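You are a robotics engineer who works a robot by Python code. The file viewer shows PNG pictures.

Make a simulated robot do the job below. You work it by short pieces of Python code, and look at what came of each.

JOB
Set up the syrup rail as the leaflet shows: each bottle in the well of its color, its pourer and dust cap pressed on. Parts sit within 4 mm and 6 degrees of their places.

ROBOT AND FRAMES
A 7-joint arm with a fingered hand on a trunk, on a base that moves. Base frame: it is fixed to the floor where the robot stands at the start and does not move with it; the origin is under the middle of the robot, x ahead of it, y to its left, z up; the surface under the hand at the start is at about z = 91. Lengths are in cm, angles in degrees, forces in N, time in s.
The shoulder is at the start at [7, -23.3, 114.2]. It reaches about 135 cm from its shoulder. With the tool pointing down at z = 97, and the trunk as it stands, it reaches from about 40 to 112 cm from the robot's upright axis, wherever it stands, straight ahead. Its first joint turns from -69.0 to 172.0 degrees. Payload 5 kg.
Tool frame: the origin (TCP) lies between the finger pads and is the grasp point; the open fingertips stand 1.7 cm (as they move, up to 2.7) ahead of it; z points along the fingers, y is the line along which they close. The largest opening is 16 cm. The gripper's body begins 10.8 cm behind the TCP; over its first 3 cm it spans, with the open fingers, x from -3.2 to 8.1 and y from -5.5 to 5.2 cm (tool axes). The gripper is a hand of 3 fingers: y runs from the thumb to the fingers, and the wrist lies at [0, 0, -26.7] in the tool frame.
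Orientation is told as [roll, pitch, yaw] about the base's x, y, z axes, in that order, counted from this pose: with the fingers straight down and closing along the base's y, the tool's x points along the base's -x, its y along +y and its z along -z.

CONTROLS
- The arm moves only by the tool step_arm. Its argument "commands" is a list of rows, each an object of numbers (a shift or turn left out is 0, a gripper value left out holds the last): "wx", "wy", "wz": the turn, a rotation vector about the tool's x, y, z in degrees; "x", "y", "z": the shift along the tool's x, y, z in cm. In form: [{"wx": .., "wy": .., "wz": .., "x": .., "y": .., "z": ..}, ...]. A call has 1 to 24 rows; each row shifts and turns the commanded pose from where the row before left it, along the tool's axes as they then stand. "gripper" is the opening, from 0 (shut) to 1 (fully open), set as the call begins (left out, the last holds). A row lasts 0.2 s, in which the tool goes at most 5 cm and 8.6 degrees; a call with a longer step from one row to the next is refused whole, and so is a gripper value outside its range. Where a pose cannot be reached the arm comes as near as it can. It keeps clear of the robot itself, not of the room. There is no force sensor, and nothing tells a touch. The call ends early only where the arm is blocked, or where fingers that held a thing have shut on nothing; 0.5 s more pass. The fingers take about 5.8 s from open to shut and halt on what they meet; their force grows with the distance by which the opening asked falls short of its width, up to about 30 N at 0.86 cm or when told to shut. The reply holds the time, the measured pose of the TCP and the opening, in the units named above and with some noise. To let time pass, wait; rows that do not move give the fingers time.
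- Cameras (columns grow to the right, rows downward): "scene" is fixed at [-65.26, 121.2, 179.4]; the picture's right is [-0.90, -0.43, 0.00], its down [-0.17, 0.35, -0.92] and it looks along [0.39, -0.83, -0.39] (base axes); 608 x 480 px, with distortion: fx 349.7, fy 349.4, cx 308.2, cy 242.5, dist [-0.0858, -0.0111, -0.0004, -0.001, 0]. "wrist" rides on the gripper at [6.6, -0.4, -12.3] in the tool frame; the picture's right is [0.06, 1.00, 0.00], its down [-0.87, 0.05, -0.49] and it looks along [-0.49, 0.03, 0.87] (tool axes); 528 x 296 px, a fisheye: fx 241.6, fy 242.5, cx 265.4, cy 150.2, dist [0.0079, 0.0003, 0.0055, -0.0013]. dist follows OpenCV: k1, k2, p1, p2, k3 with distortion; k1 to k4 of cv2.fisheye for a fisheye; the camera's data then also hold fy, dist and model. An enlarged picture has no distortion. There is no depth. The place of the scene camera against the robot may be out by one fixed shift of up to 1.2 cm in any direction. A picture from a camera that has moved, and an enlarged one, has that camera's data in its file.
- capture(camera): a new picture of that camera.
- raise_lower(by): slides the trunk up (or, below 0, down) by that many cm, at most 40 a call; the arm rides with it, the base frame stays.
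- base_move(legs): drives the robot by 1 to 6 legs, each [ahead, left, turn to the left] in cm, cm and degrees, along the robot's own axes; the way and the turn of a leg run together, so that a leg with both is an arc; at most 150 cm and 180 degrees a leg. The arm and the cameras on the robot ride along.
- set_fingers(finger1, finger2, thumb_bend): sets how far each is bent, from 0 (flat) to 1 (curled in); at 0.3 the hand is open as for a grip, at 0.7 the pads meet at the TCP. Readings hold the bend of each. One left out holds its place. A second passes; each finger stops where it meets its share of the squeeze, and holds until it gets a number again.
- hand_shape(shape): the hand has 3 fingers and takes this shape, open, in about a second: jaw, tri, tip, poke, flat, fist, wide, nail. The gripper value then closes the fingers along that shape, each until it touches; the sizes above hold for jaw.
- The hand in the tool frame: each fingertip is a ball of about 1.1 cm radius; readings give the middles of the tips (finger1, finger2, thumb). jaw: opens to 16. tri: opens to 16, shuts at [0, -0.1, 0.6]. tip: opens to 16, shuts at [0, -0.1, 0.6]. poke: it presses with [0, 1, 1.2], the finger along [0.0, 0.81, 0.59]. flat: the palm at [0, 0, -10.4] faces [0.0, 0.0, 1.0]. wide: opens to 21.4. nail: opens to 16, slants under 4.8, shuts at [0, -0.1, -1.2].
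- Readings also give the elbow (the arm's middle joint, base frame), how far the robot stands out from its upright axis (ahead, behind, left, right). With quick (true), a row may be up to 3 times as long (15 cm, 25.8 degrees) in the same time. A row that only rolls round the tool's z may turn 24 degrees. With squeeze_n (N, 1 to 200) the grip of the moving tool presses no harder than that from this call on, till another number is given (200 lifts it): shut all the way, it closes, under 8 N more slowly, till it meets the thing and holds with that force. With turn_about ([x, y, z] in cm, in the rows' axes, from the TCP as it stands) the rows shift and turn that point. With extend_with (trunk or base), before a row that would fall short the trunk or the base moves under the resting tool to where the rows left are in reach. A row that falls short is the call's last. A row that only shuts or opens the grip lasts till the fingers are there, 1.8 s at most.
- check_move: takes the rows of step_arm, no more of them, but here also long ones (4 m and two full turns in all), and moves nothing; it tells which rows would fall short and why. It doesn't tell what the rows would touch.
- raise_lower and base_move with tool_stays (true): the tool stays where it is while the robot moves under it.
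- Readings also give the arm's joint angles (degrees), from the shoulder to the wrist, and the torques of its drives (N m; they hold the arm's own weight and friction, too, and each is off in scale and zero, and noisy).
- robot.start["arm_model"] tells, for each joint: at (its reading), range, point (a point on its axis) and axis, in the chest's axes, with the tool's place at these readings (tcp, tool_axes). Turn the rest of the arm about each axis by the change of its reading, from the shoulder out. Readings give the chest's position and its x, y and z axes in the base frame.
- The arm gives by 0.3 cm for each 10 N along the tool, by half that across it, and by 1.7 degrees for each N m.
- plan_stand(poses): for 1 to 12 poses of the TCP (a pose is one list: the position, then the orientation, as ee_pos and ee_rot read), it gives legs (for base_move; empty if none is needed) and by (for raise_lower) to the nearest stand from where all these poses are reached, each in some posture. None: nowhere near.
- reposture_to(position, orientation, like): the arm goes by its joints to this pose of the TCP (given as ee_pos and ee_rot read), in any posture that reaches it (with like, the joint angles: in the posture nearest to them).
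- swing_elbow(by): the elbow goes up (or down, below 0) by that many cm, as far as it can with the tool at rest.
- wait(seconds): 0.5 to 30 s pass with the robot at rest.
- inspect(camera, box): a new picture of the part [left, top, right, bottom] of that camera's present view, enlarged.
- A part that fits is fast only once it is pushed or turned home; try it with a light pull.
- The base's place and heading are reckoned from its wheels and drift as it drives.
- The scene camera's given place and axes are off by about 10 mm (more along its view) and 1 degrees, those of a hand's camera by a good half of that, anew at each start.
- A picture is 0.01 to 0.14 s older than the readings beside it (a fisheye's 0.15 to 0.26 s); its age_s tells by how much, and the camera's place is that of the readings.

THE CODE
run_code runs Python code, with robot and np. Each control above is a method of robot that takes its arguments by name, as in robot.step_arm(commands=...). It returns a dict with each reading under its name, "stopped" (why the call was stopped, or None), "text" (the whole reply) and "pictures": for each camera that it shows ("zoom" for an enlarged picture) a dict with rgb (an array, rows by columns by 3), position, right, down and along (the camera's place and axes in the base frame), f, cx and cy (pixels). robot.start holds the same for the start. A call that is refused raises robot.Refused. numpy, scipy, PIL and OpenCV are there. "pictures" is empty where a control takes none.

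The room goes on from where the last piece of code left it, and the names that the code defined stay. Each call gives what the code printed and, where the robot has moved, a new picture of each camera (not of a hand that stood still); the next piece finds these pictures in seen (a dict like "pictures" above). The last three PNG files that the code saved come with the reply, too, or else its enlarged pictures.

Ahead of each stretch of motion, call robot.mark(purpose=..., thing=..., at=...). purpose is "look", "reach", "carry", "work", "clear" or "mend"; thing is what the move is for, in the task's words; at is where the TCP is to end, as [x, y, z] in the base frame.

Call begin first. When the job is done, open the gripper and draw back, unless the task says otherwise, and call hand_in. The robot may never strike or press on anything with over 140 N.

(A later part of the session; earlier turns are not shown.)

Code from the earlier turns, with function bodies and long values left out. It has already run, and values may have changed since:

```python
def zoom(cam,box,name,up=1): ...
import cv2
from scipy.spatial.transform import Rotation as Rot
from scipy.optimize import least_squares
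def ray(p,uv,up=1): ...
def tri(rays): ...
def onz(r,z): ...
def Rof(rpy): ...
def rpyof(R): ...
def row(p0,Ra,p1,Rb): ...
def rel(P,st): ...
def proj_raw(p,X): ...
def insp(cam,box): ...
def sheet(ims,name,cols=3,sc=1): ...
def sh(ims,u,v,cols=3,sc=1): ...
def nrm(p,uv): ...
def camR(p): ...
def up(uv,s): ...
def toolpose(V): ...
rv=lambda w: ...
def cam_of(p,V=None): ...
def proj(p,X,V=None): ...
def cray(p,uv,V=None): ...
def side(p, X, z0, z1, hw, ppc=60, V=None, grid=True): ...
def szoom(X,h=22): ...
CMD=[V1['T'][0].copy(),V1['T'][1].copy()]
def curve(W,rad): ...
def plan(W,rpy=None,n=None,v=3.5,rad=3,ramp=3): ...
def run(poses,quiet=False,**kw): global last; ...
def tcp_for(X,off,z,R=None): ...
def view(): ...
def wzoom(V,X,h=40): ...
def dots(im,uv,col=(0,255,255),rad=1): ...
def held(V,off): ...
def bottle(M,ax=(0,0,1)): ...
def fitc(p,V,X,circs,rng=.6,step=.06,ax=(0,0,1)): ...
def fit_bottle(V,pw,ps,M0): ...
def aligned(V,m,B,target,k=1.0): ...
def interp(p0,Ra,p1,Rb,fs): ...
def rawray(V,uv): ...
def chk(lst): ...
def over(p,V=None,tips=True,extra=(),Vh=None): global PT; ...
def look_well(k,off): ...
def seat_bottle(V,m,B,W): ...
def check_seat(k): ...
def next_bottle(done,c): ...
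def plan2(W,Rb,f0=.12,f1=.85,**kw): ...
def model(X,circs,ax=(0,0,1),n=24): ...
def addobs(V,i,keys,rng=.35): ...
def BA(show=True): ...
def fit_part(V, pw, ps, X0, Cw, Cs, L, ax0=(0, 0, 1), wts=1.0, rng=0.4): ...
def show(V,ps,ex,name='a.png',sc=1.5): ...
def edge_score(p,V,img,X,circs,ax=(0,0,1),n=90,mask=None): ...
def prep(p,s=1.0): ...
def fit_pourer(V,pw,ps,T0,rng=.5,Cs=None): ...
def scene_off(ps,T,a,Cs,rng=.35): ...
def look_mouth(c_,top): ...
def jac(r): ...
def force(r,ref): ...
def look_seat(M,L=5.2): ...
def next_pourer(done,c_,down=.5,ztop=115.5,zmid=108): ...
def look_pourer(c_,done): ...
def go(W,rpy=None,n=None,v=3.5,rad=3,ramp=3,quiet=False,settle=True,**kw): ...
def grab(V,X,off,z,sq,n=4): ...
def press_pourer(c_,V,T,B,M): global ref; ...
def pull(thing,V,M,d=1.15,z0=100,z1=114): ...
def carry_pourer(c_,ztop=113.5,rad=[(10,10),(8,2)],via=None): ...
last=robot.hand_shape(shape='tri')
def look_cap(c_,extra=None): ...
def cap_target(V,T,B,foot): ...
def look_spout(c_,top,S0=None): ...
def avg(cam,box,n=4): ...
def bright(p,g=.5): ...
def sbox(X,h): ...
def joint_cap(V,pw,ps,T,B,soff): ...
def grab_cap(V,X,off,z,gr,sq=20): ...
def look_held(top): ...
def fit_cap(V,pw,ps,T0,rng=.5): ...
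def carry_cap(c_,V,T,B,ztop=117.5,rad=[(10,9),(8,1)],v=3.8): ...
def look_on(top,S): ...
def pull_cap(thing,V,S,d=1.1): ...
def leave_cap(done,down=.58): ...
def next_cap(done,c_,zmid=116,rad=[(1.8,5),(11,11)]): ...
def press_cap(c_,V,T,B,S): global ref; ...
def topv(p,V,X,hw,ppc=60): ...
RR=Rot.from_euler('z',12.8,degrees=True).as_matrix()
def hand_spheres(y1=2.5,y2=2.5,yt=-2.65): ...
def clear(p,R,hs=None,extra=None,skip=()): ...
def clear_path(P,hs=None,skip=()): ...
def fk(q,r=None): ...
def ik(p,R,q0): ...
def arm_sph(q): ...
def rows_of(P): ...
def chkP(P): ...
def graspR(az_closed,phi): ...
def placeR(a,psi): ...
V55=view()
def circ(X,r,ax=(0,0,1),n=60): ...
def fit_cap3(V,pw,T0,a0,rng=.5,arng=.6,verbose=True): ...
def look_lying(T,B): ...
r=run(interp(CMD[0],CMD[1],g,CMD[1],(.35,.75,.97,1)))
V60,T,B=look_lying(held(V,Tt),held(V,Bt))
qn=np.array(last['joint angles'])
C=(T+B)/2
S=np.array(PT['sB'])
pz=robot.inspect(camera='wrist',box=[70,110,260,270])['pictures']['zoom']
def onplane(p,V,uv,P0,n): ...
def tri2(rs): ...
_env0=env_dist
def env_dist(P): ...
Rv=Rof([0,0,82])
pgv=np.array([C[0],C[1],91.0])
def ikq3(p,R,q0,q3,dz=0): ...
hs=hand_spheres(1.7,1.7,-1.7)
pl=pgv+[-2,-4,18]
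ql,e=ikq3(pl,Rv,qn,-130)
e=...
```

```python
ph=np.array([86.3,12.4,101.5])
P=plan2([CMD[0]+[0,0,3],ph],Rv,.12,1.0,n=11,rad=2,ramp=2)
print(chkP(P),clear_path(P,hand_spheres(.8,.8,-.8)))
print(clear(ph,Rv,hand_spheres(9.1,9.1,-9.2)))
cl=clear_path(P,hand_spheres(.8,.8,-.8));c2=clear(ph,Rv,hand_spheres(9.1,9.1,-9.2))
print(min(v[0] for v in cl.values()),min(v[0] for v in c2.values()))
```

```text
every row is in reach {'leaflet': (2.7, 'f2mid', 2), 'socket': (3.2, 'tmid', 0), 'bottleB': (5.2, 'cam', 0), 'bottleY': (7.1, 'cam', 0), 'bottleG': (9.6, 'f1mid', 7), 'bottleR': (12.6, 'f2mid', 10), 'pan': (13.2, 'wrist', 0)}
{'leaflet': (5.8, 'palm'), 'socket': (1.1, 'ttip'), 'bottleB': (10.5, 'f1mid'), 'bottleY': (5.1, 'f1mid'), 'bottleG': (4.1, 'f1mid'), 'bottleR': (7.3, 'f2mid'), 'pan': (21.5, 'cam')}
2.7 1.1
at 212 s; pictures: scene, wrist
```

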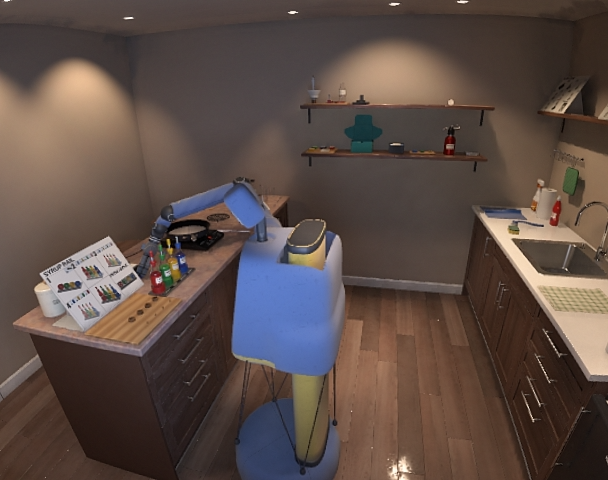

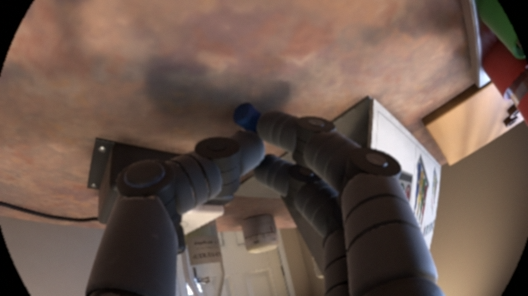

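```python
ph=np.array([86.2,12.5,102.7])
P=plan2([CMD[0]+[0,0,3],ph],Rv,.12,1.0,n=11,rad=2,ramp=2)
robot.mark(purpose='mend',thing='blue dust cap',at=[float(C[0]),float(C[1]),91.3])
r=run(P)
r=robot.hand_shape(shape='nail');last=r;print(r['fingertips'],r['bend'],r['grip_width'],r['stopped'])
V61,T,B=look_lying(T,B)
```

```text
t 214.0 n 11 cmd [ 86.2  12.5 102.7] err [ 0.84  0.45 -3.74] rot [5.3, -17.2, 63.9] w 0.01 STOP stopped in row 7: the held thing left the tool; the commanded pose is now the measured one
   tips [[1.47, 0.67, 0.64], [-1.5, 0.61, 0.66], [-0.05, -0.77, 0.38]] 
   q [127.1, 40.4, -124.9, 97.1, -57.8, 29.7, 8.4] 
   tq [50.85, -13.24, 19.82, -12.23, 1.31, 0.95, 0.02] trunk [-53.1, 40.9]
time: 214.0
ee_pos: [87.04, 12.95, 98.96]
ee_rot: [5.3, -17.2, 63.9]
grip_width: 0.01
shape: tri
bend: [0.71, 0.71, 0.7]
fingertips: [[1.47, 0.67, 0.64], [-1.5, 0.61, 0.66], [-0.05, -0.77, 0.38]]
joint angles: [127.1, 40.4, -124.9, 97.1, -57.8, 29.7, 8.4]
joint torques: [50.85, -13.24, 19.82, -12.23, 1.31, 0.95, 0.02]
elbow: [55.47, -29.87, 139.39]
joints allow a turn about the tool's z of: [170.0, -190.0]
trunk travel left (down, up): [-53.1, 40.9]
robot x, y, heading: [-0.33, 15.91, 12.6]
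stands out: [90.0, 28.0, 28.0, 68.0]
chest position: [0.46, 15.84, 113.92]
chest axes: [[0.975, 0.2221, -0.0046], [-0.2221, 0.975, 0.0045], [0.0055, -0.0034, 1.0]]
stopped in row 7: the held thing left the tool; the commanded pose is now the measured one
Traceback (most recent call last):
  File "code104", line 4, in <module>
    r=run(P)
  File "code14", line 33, in run
    if r['stopped']: print(r['text']);raise RuntimeError('stopped')
                                      ^^^^^^^^^^^^^^^^^^^^^^^^^^^^^
RuntimeError: stopped
at 214 s; pictures: scene, wrist
```

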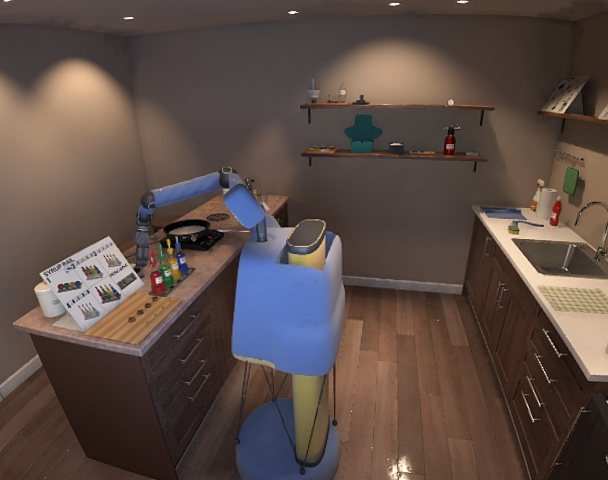

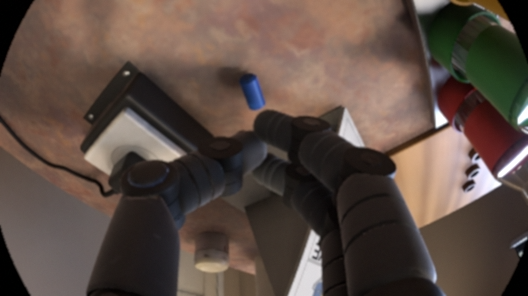

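```python
CMD[0]=np.array(last['ee_pos'],float);CMD[1]=Rof(last['ee_rot'])
r=go([ph],Rv,n=6,ramp=2,settle=False)
r=robot.hand_shape(shape='nail');last=r;print(r['ee_pos'],r['ee_rot'],r['fingertips'],r['bend'],r['grip_width'],r['stopped'])
V61,T,B=look_lying(T,B)
```

```text
t 217.6 n 6 cmd [ 86.2  12.5 102.7] err [-0.06  0.03  0.04] rot [0.0, 0.1, 82.0] w 0.01  
   tips [[1.47, 0.67, 0.64], [-1.5, 0.61, 0.66], [0.05, -0.8, 0.43]] 
   q [131.0, 27.9, -128.9, 90.8, -72.6, 34.8, -13.3] 
   tq [52.99, -7.83, 15.25, -12.1, -0.14, 0.59, 0.09] trunk [-53.1, 40.9]
[86.14, 12.54, 102.74] [-0.1, 0.1, 82.0] [[1.51, 8.82, 0.81], [-1.51, 8.5, 0.91], [-0.02, -8.71, 0.7]] [0.31, 0.32, 0.32] 15.99 None
top [87.26 11.43 91.95] foot [87.56 14.27 91.98] az 264.0 el -0.5 | tool top [ 0.81 -1.13 10.71] foot [-2.03 -1.03 10.68] score -495
f1 along,side,up [1.68 9.98 9.88] z 101.83
f2 along,side,up [-1.33  9.56  9.75] z 101.73
thumb along,side,up [ 0.76 -7.59 10.01] z 101.97
at 219 s; pictures: scene, wrist, a.png
```

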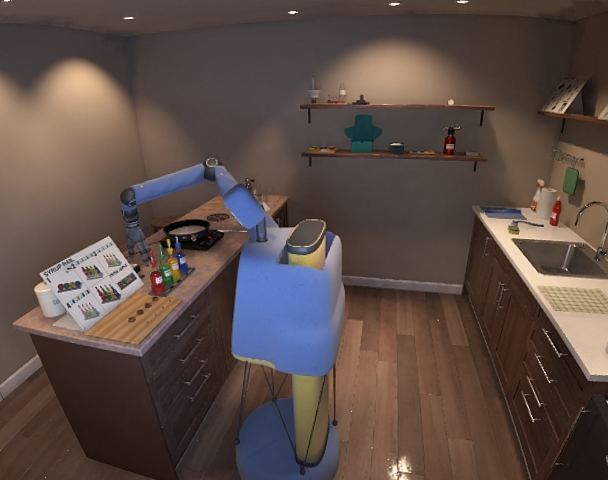

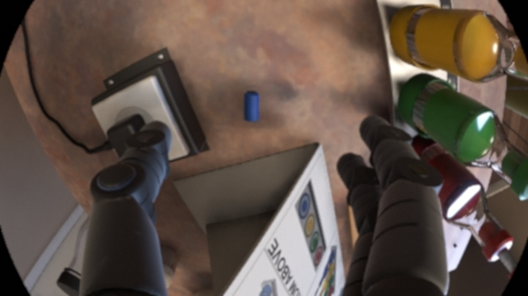

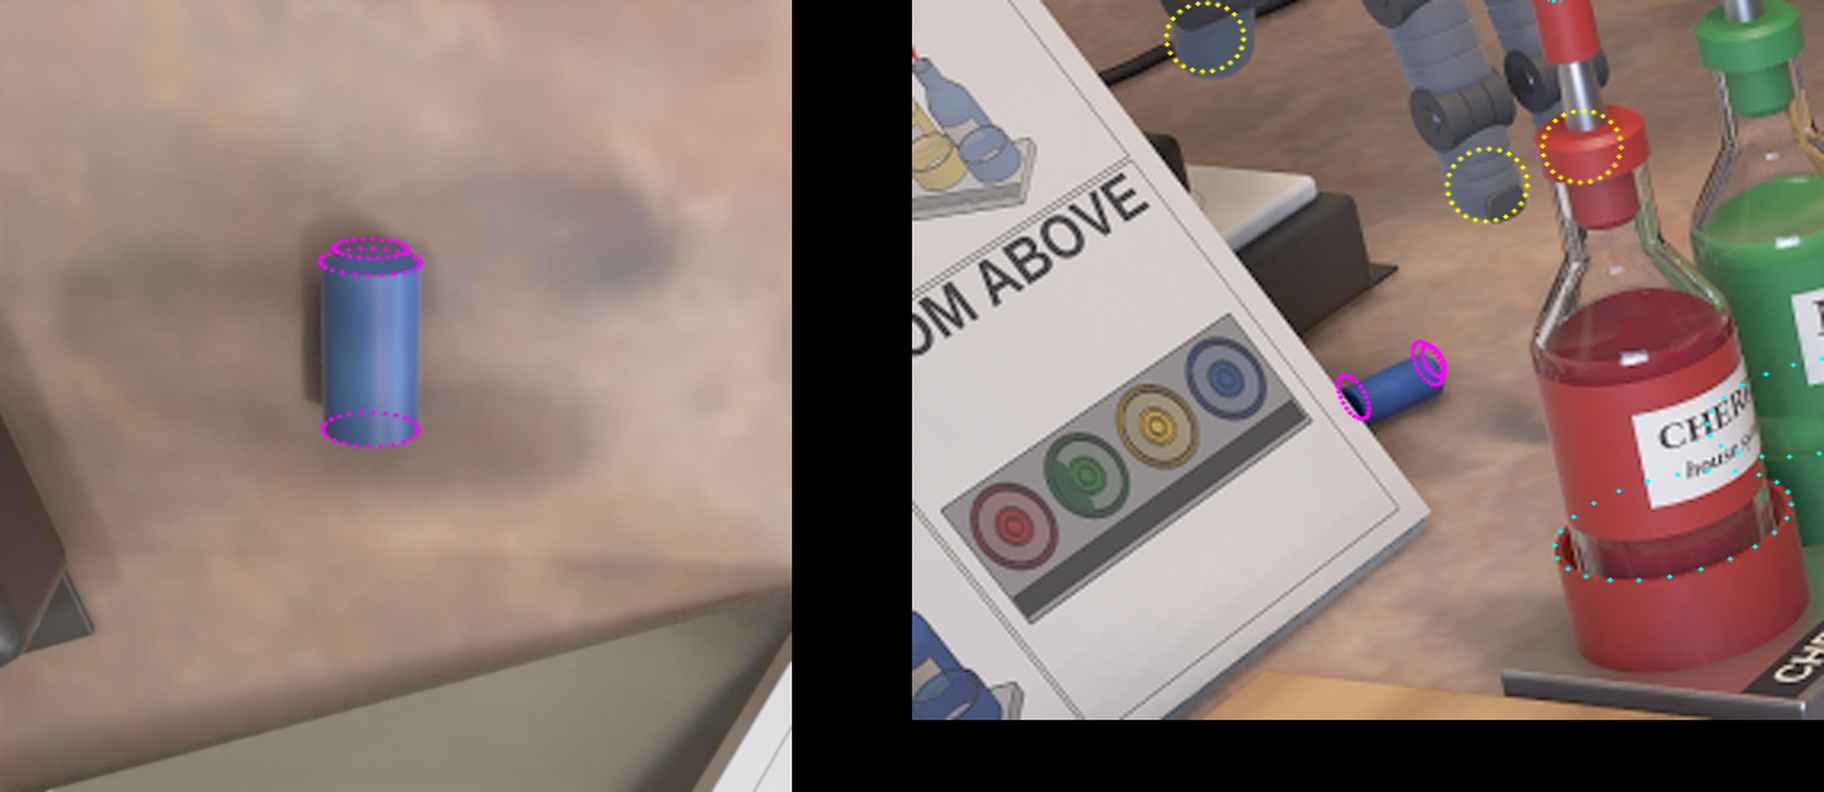

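```python
Rv=Rof([0,0,84]);g=np.array([87.25,13.15,95.6])
n=24;f_=np.linspace(0,1,n+1)[1:]
fz=(1-np.cos(np.pi*f_**2.2))/2
P=[(CMD[0]+(g-CMD[0])*a,pq[1]) for a,pq in zip(fz,interp(CMD[0],CMD[1],g,Rv,fz))]
cl=[min(v[0] for v in clear(p,Q,hand_spheres(y,y,-y)).values()) for (p,Q),y in zip(P,np.maximum(2.5,9.1-8/5.8*.2*np.arange(n)))];print(cl)
assert min(cl)>1
r=run(P,gripper=0.16);print(r['bend'])
V62,T,B=look_lying(np.array([87.33,11.65,91.6]),np.array([87.65,14.5,91.6]))
t,R=toolpose(V62)
sheet([bright(wzoom(V62,[held(V62,[0,-6,-3]),held(V62,[0,6,-3]),T],25),.5),bright(avg('scene',sbox(t+[0,0,1],12),2),.6)],'b.png',sc=1.6)
```

```text
[2.3, 2.3, 2.5, 2.6, 2.7, 2.8, 3.0, 3.1, 3.2, 3.3, 3.3, 3.4, 3.4, 3.4, 3.4, 3.4, 3.4, 3.1, 2.7, 2.4, 2.0, 1.8, 1.6, 1.5]
t 226.5 n 24 cmd [87.25 13.15 95.6 ] err [-0.05 -0.1  -0.03] rot [-0.2, -0.2, 84.0] w 2.53  
   tips [[1.47, 2.36, -1.25], [-1.54, 2.31, -1.2], [-0.04, -2.54, -1.31]] 
   q [126.2, 28.1, -129.5, 91.4, -68.5, 30.5, -13.1] 
   tq [55.1, -7.05, 15.24, -11.1, -0.13, 0.83, -0.08] trunk [-53.1, 40.9]
[0.69, 0.69, 0.54]
top [87.66 11.88 91.98] foot [87.92 14.71 92.08] az 264.7 el -1.9 | tool top [ 1.09 -0.52  3.56] foot [-1.75 -0.49  3.48] score -45
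f1 along,side,up [1.62 2.9  4.82] z 96.79
f2 along,side,up [-1.39  2.81  4.67] z 96.75
thumb along,side,up [ 0.17 -2.02  4.84] z 96.87
at 227 s; pictures: scene, wrist, a.png, b.png
```

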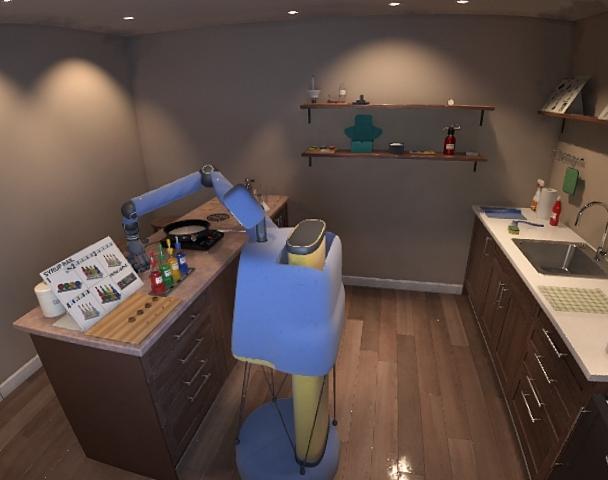

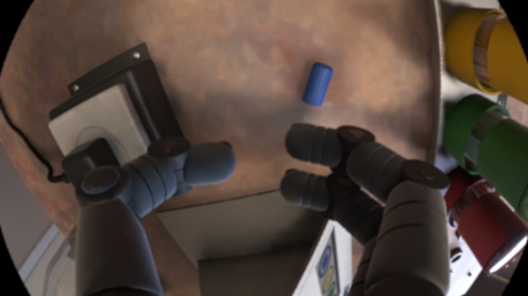

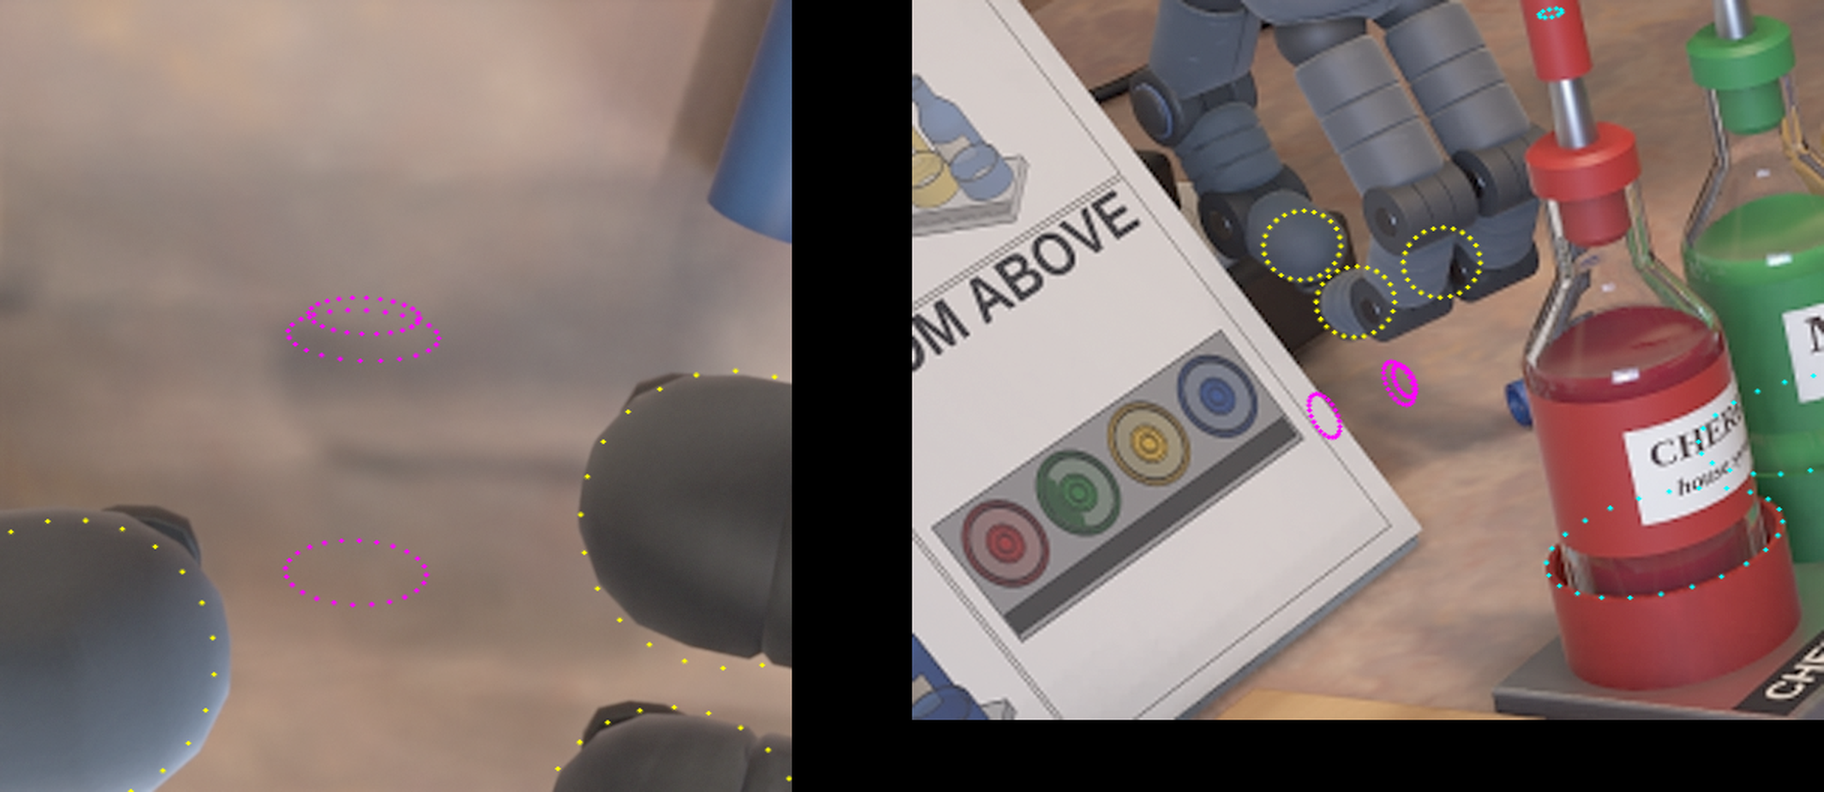

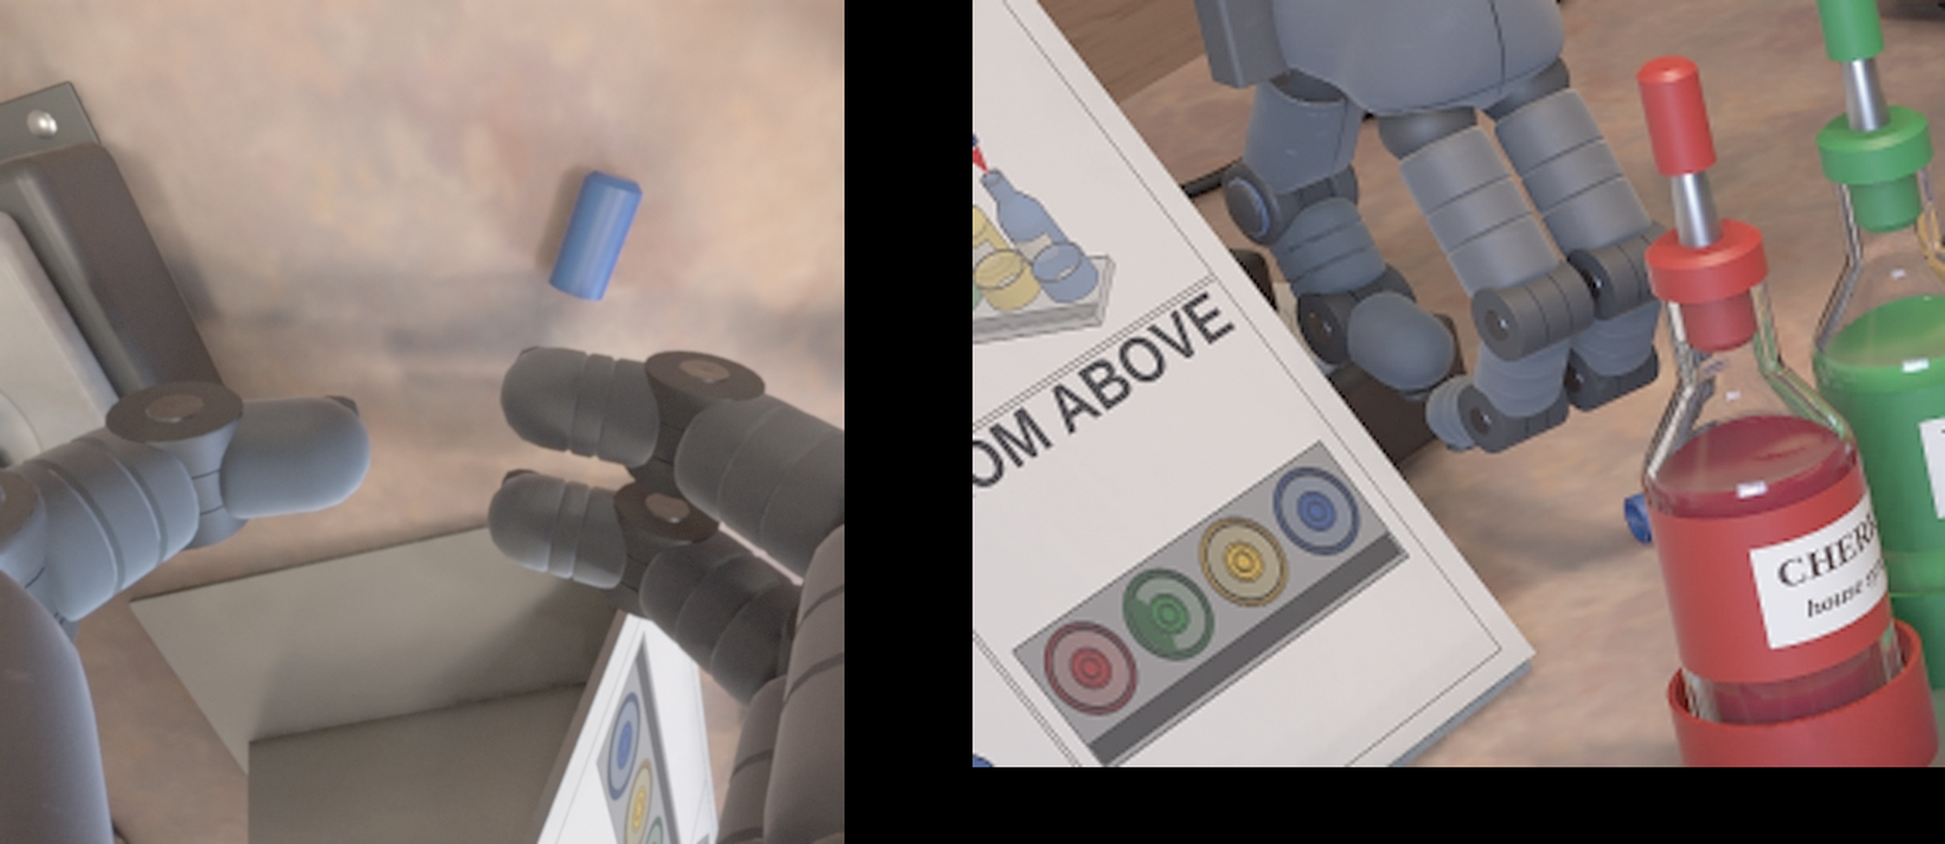

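```python
def find_lying(V):
    im=V['raw']['rgb'].astype(int);m=((im[...,2]-im[...,0]>28)&(im[...,2]-im[...,1]>20)).astype(np.uint8)
    n,lab,st,ce=cv2.connectedComponentsWithStats(m);k=1+np.argmax([st[i,4]*(150<ce[i][0]<400) for i in range(1,n)])
    ys,xs=np.nonzero(lab==k);X=np.array([onplane(V['raw'],V,(x,y),[0,0,91.6],[0,0,1]) for x,y in zip(xs,ys)])
    c=X.mean(0);a=np.linalg.svd(X-c)[2][0];a*=np.sign(-a[1]);return c+a*1.425,c-a*1.425
T,B=find_lying(V62);print(T,B)
for i in range(2):
    V=view();T,B=find_lying(V);print(T,B)
    V63,T,B=look_lying(T,B)
print(robot.capture(camera='scene')['text'])
```

```text
[82.9   8.65 91.6 ] [83.57 11.42 91.6 ]
[82.9   8.66 91.6 ] [83.58 11.43 91.6 ]
top [82.71  8.43 91.68] foot [83.6  11.13 91.9 ] az 251.8 el -4.3 | tool top [5.04 4.05 3.84] foot [2.26 3.44 3.64] score -506
f1 along,side,up [-2.77 -0.88  4.8 ] z 96.79
f2 along,side,up [-5.71 -0.29  4.54] z 96.75
thumb along,side,up [-5.29 -5.34  4.69] z 96.87
[82.9   8.66 91.6 ] [83.57 11.43 91.6 ]
top [82.7   8.43 91.69] foot [83.6  11.13 91.9 ] az 251.6 el -4.3 | tool top [5.04 4.05 3.84] foot [2.26 3.44 3.63] score -512
f1 along,side,up [-2.78 -0.88  4.8 ] z 96.79
f2 along,side,up [-5.71 -0.28  4.54] z 96.75
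thumb along,side,up [-5.3  -5.34  4.69] z 96.87
taken
at 227 s; pictures: a.png
```

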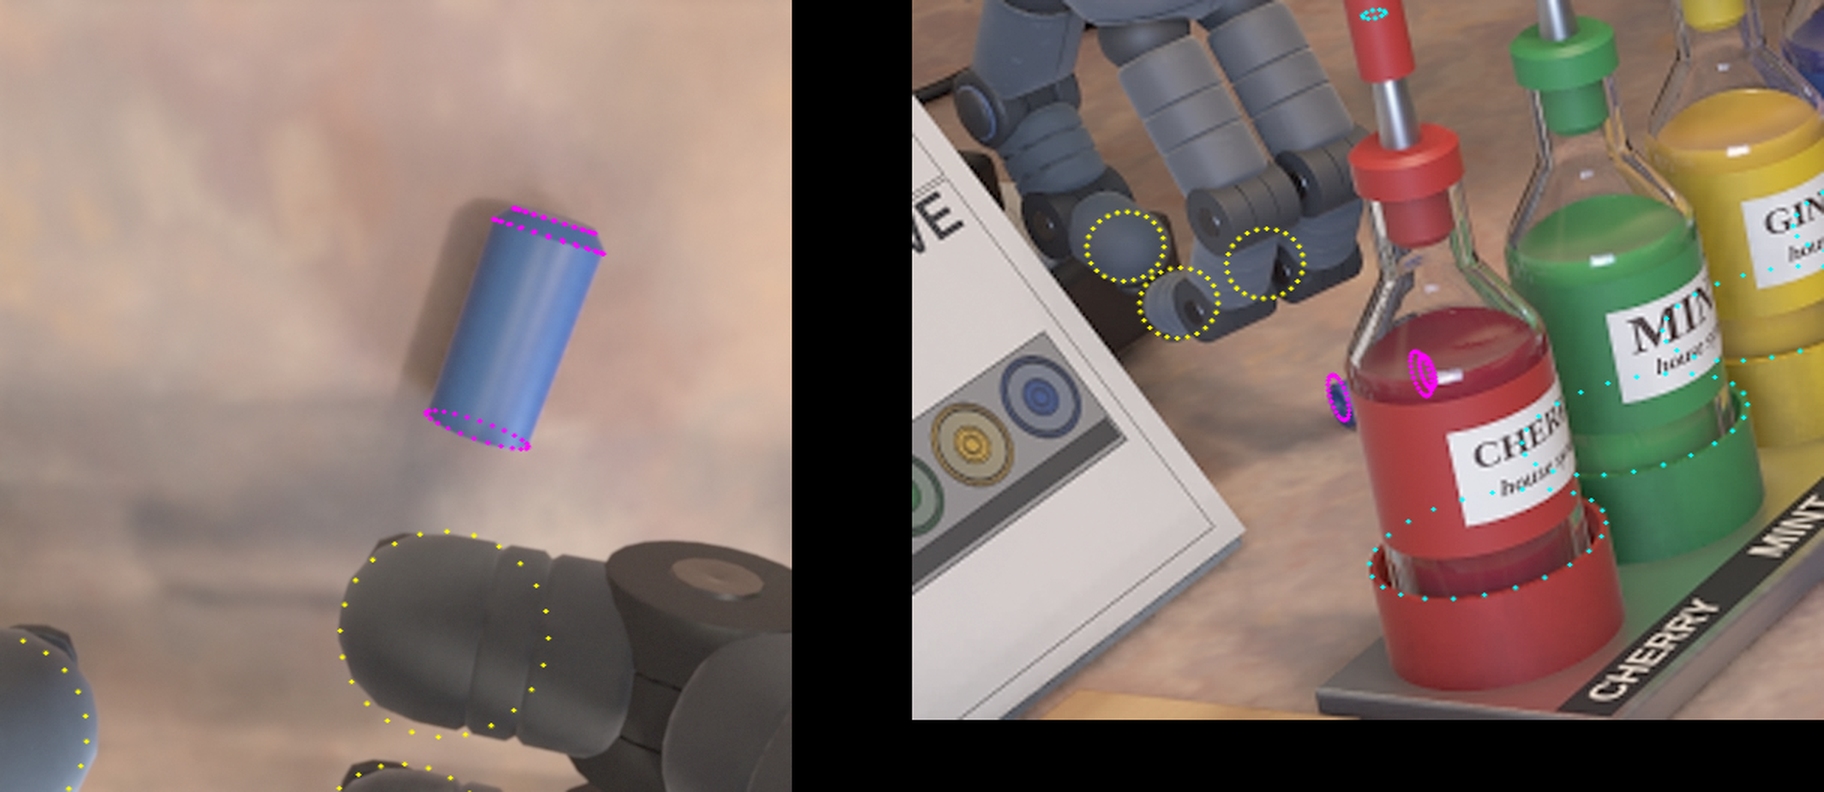

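```python
Rv=Rof([0,0,72]);C=np.array([83.17,9.85,91.6])
g=C-Rv@np.array([0.0,-.03,0]);g[2]=92.7
robot.mark(purpose='mend',thing='blue dust cap',at=[float(g[0]),float(g[1]),90.9])
r=go([g+[0,0,1.6],g],Rv,n=9,rad=1.6,ramp=2.5)
V64,T,B=look_lying(T-[0,0,.08],B-[0,0,.3])
t,R=toolpose(V64)
pz=wzoom(V64,[held(V64,[0,-6,-3]),held(V64,[0,6,-3]),T],25)
sheet([bright(pz,.5),bright(avg('scene',sbox(t+[0,0,1],12),2),.6)],'b.png',sc=2)
```

```text
t 228.6 n 10 cmd [83.14  9.86 92.7 ] err [-0.03 -0.09  0.02] rot [0.0, 0.1, 72.1] w 2.53  
   tips [[1.47, 2.36, -1.25], [-1.54, 2.31, -1.2], [-0.04, -2.54, -1.31]] 
   q [125.8, 33.6, -128.2, 99.5, -68.8, 25.7, 1.6] 
   tq [51.31, -8.46, 16.04, -11.37, -0.14, 0.92, -0.26] trunk [-53.1, 40.9]
top [82.74  8.37 91.54] foot [83.59 11.09 91.55] az 252.7 el -0.3 | tool top [1.39 0.01 1.04] foot [-1.46  0.04  1.03] score -458
f1 along,side,up [1.47 2.35 2.3 ] z 93.84
f2 along,side,up [-1.54  2.27  2.23] z 93.78
thumb along,side,up [ 0.01 -2.57  2.34] z 93.89
at 229 s; pictures: scene, wrist, a.png
```

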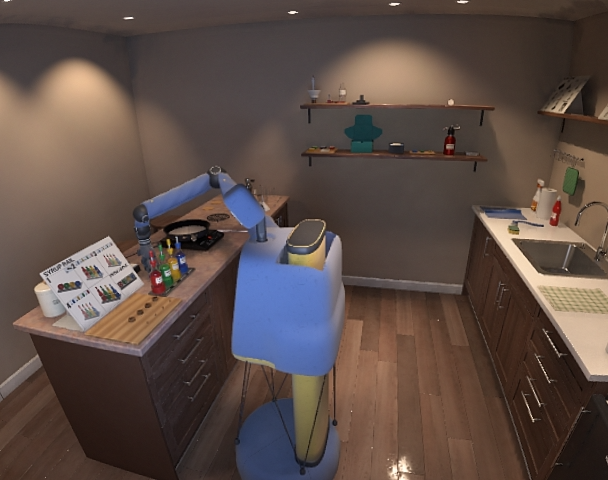

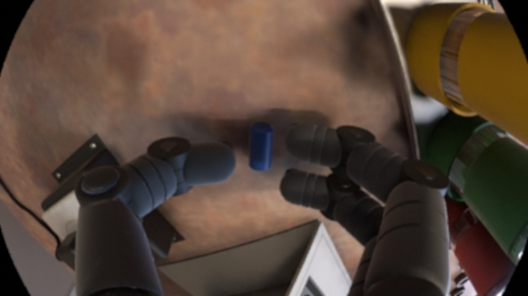

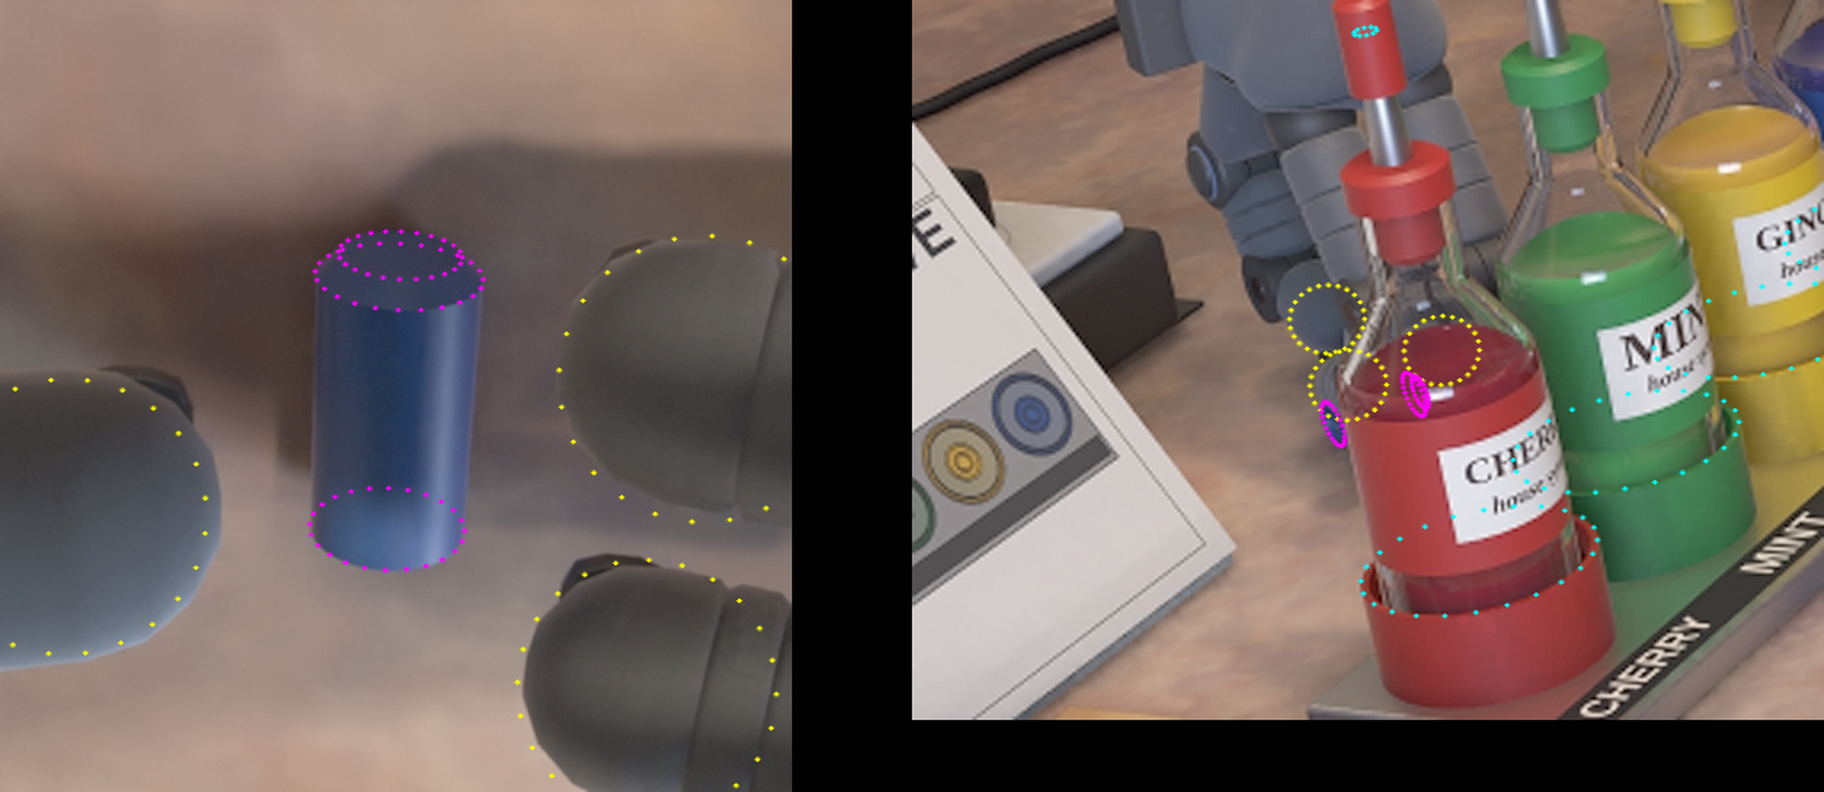

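```python
ref=last
Rv=Rof([0,0,72.5]);g=CMD[0]+Rv@np.array([-.08,.05,0])+[0,0,-2.0]
r=run(interp(CMD[0],CMD[1],g,Rv,(.25,.55,.8,.96,1)));force(r,ref)
V65,T,B=look_lying(T,B)
t,R=toolpose(V65)
pz=wzoom(V65,[held(V65,[0,-6,-3]),held(V65,[0,6,-3]),T],25)
sheet([bright(pz,.5)],'b.png',sc=2)
```

```text
t 229.8 n 5 cmd [83.12  9.95 90.7 ] err [ 0.02 -0.14  0.08] rot [-0.1, 0.0, 72.5] w 2.57  
   tips [[1.47, 2.36, -1.25], [-1.54, 2.31, -1.2], [0.09, -2.41, -1.22]] 
   q [124.4, 33.7, -128.2, 99.8, -68.0, 24.4, 1.6] 
   tq [48.16, -8.01, 15.66, -8.8, -0.16, 1.07, -0.13] trunk [-53.1, 40.9]
   force on the tool [ 1.07 -0.48  3.59]
top [82.81  8.33 91.75] foot [83.64 11.06 91.76] az 253.1 el -0.1 | tool top [ 1.48 -0.08 -1.  ] foot [-1.37 -0.04 -1.01] score -474
f1 along,side,up [1.39 2.44 0.25] z 92.0
f2 along,side,up [-1.62  2.35  0.2 ] z 91.95
thumb along,side,up [ 0.06 -2.35  0.21] z 91.97
at 230 s; pictures: scene, wrist, a.png, b.png
```

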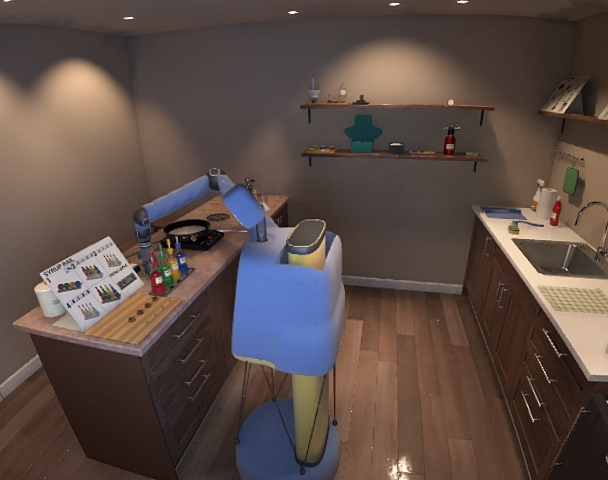

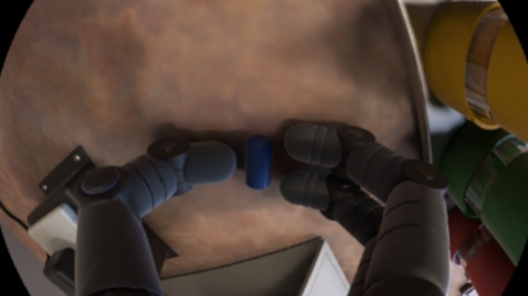

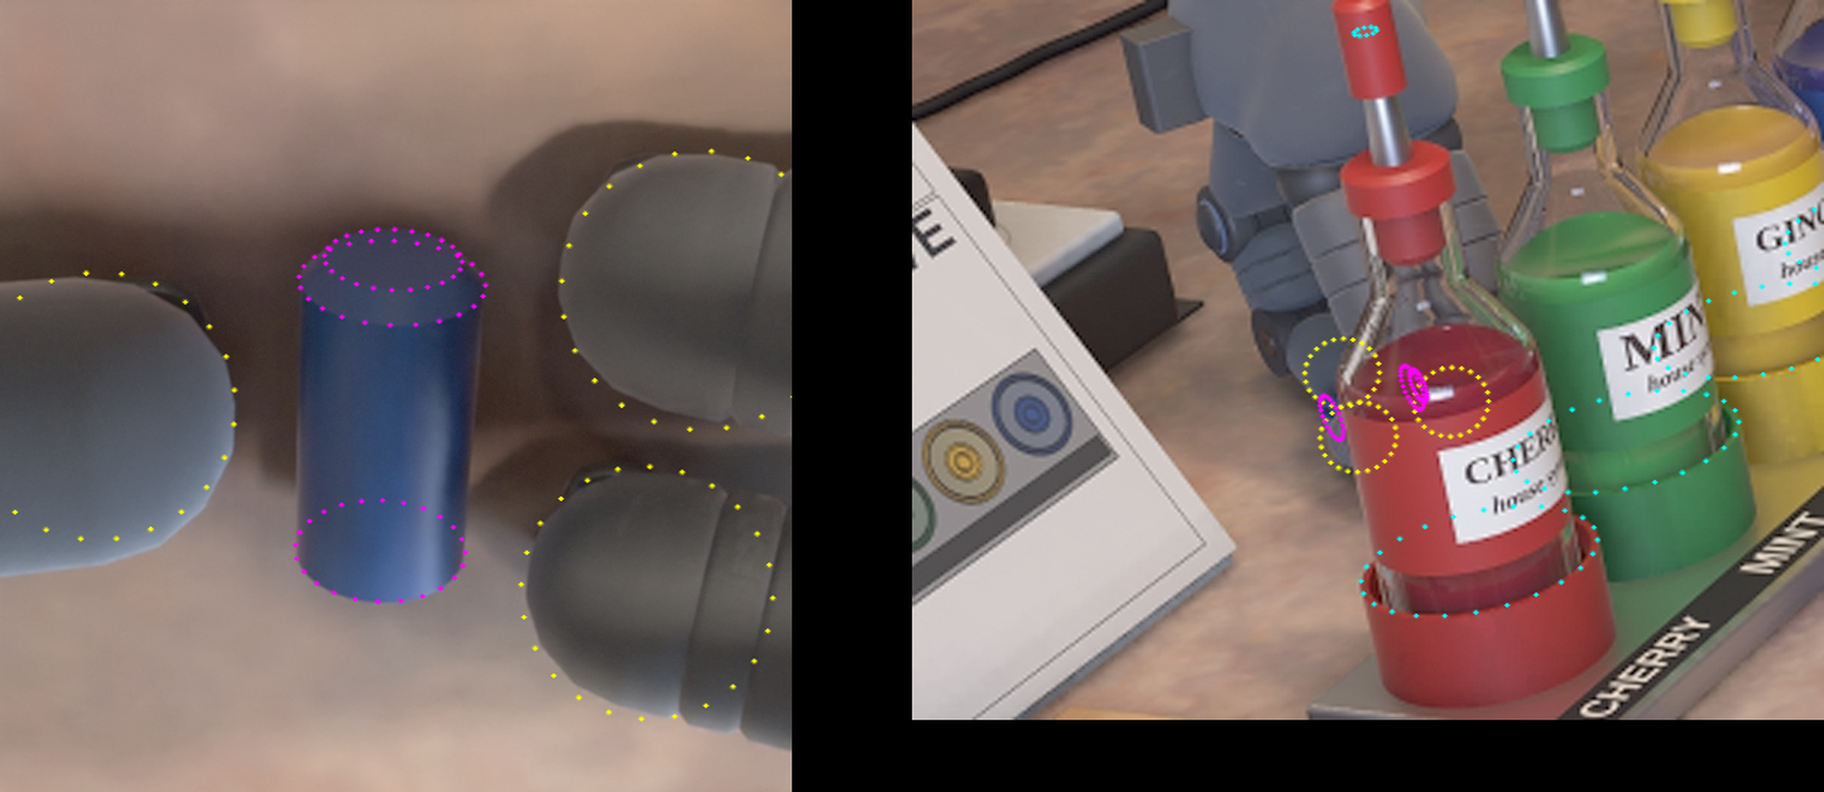

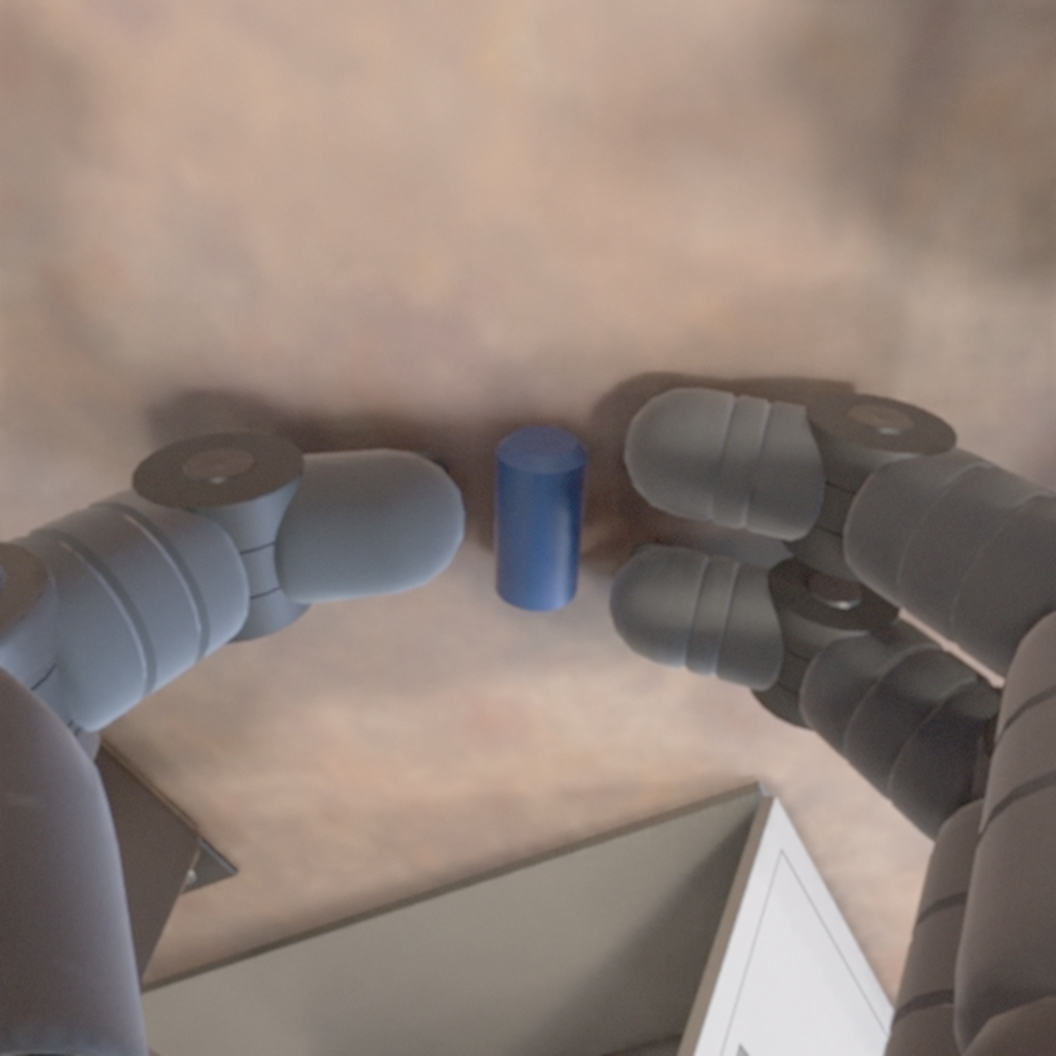

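```python
g=CMD[0]+Rv@np.array([-.04,0,0])+[0,0,-.06]
r=run([(g,Rv)]*3,gripper=0,squeeze_n=8);force(r,ref);print(r['bend'])
V66,T,B=look_lying(T,B)
```

```text
t 231.9 n 3 cmd [83.13  9.99 90.64] err [-0.01 -0.2   0.11] rot [0.0, 0.0, 72.5] w 1.01  
   tips [[1.46, 1.41, -1.24], [-1.52, 1.44, -1.25], [-0.01, -1.65, -1.41]] 
   q [124.3, 33.8, -128.2, 99.7, -68.1, 24.4, 1.6] 
   tq [49.84, -6.89, 14.67, -10.36, -0.09, 0.61, -0.09] trunk [-53.1, 40.9]
   force on the tool [-0.86  0.39  3.2 ]
[0.73, 0.73, 0.58]
top [82.75  8.4  91.76] foot [83.8  11.05 91.78] az 248.4 el -0.2 | tool top [ 1.41 -0.01 -1.04] foot [-1.43 -0.21 -1.05] score -394
f1 along,side,up [1.57 1.41 0.21] z 91.97
f2 along,side,up [-1.4   1.65  0.2 ] z 91.98
thumb along,side,up [-0.11 -1.54  0.36] z 92.13
at 232 s; pictures: scene, wrist, a.png
```

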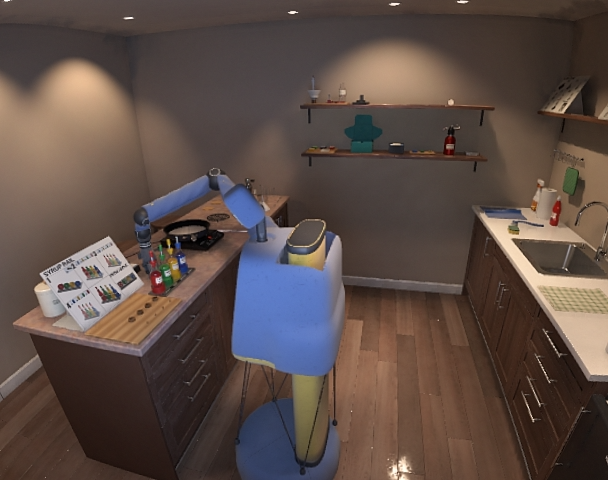

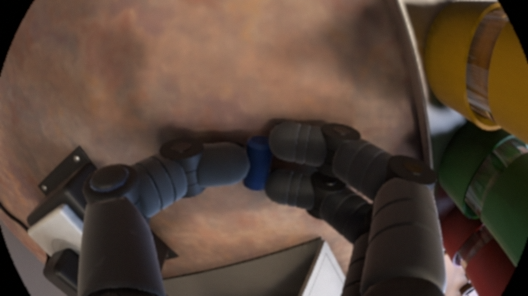

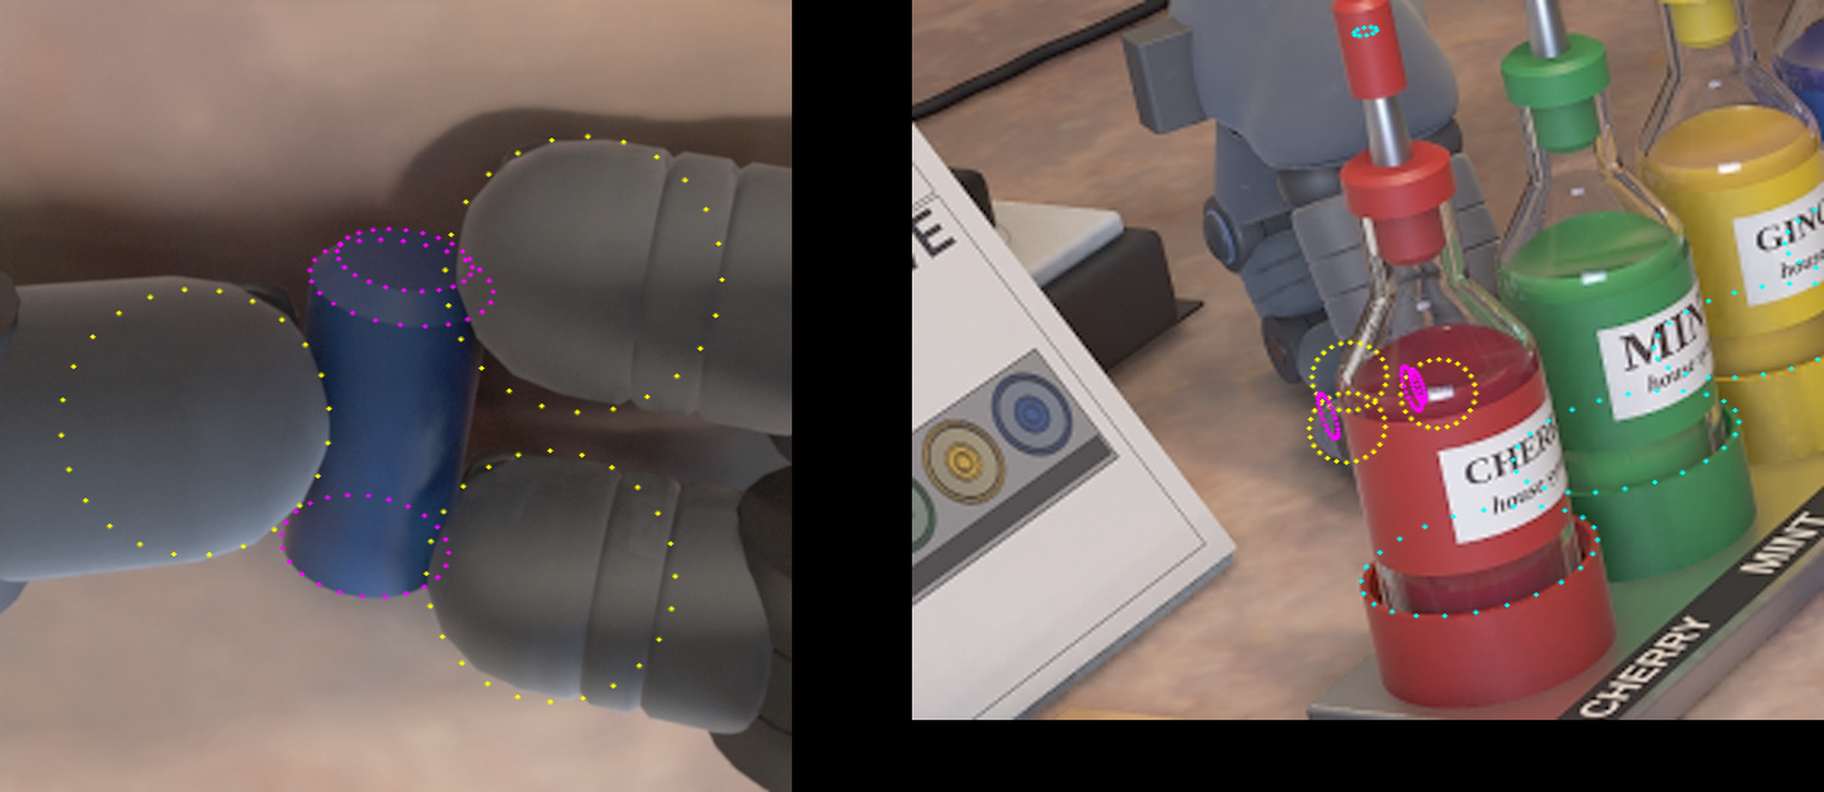

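```python
pg=CMD[0].copy()
t,R=toolpose(V66);Tt,Bt=R.T@(T-t),R.T@(B-t)
r=run(interp(CMD[0],CMD[1],CMD[0]+[0,0,1.2],CMD[1],(.2,.5,.8,.97,1)));force(r,ref);print(r['bend'])
V=view();V67,T,B=look_lying(held(V,Tt),held(V,Bt))
```

```text
t 233.1 n 5 cmd [83.13  9.99 91.84] err [-0.07 -0.18  0.06] rot [0.0, 0.0, 72.5] w 0.85  
   tips [[1.46, 1.41, -1.24], [-1.52, 1.44, -1.25], [0.0, -1.72, -1.31]] 
   q [125.0, 33.8, -127.9, 99.6, -68.7, 25.1, 1.3] 
   tq [52.22, -9.97, 16.54, -10.59, -0.13, 0.75, -0.19] trunk [-53.1, 40.9]
   force on the tool [-0.21 -0.35 -0.36]
[0.73, 0.73, 0.58]
top [82.69  8.43 92.75] foot [83.79 11.06 92.76] az 247.3 el -0.2 | tool top [ 1.39  0.01 -0.95] foot [-1.45 -0.25 -0.96] score -381
f1 along,side,up [1.62 1.39 0.29] z 93.04
f2 along,side,up [-1.34  1.69  0.29] z 93.05
thumb along,side,up [-0.12 -1.59  0.35] z 93.1
at 233 s; pictures: scene, wrist, a.png
```

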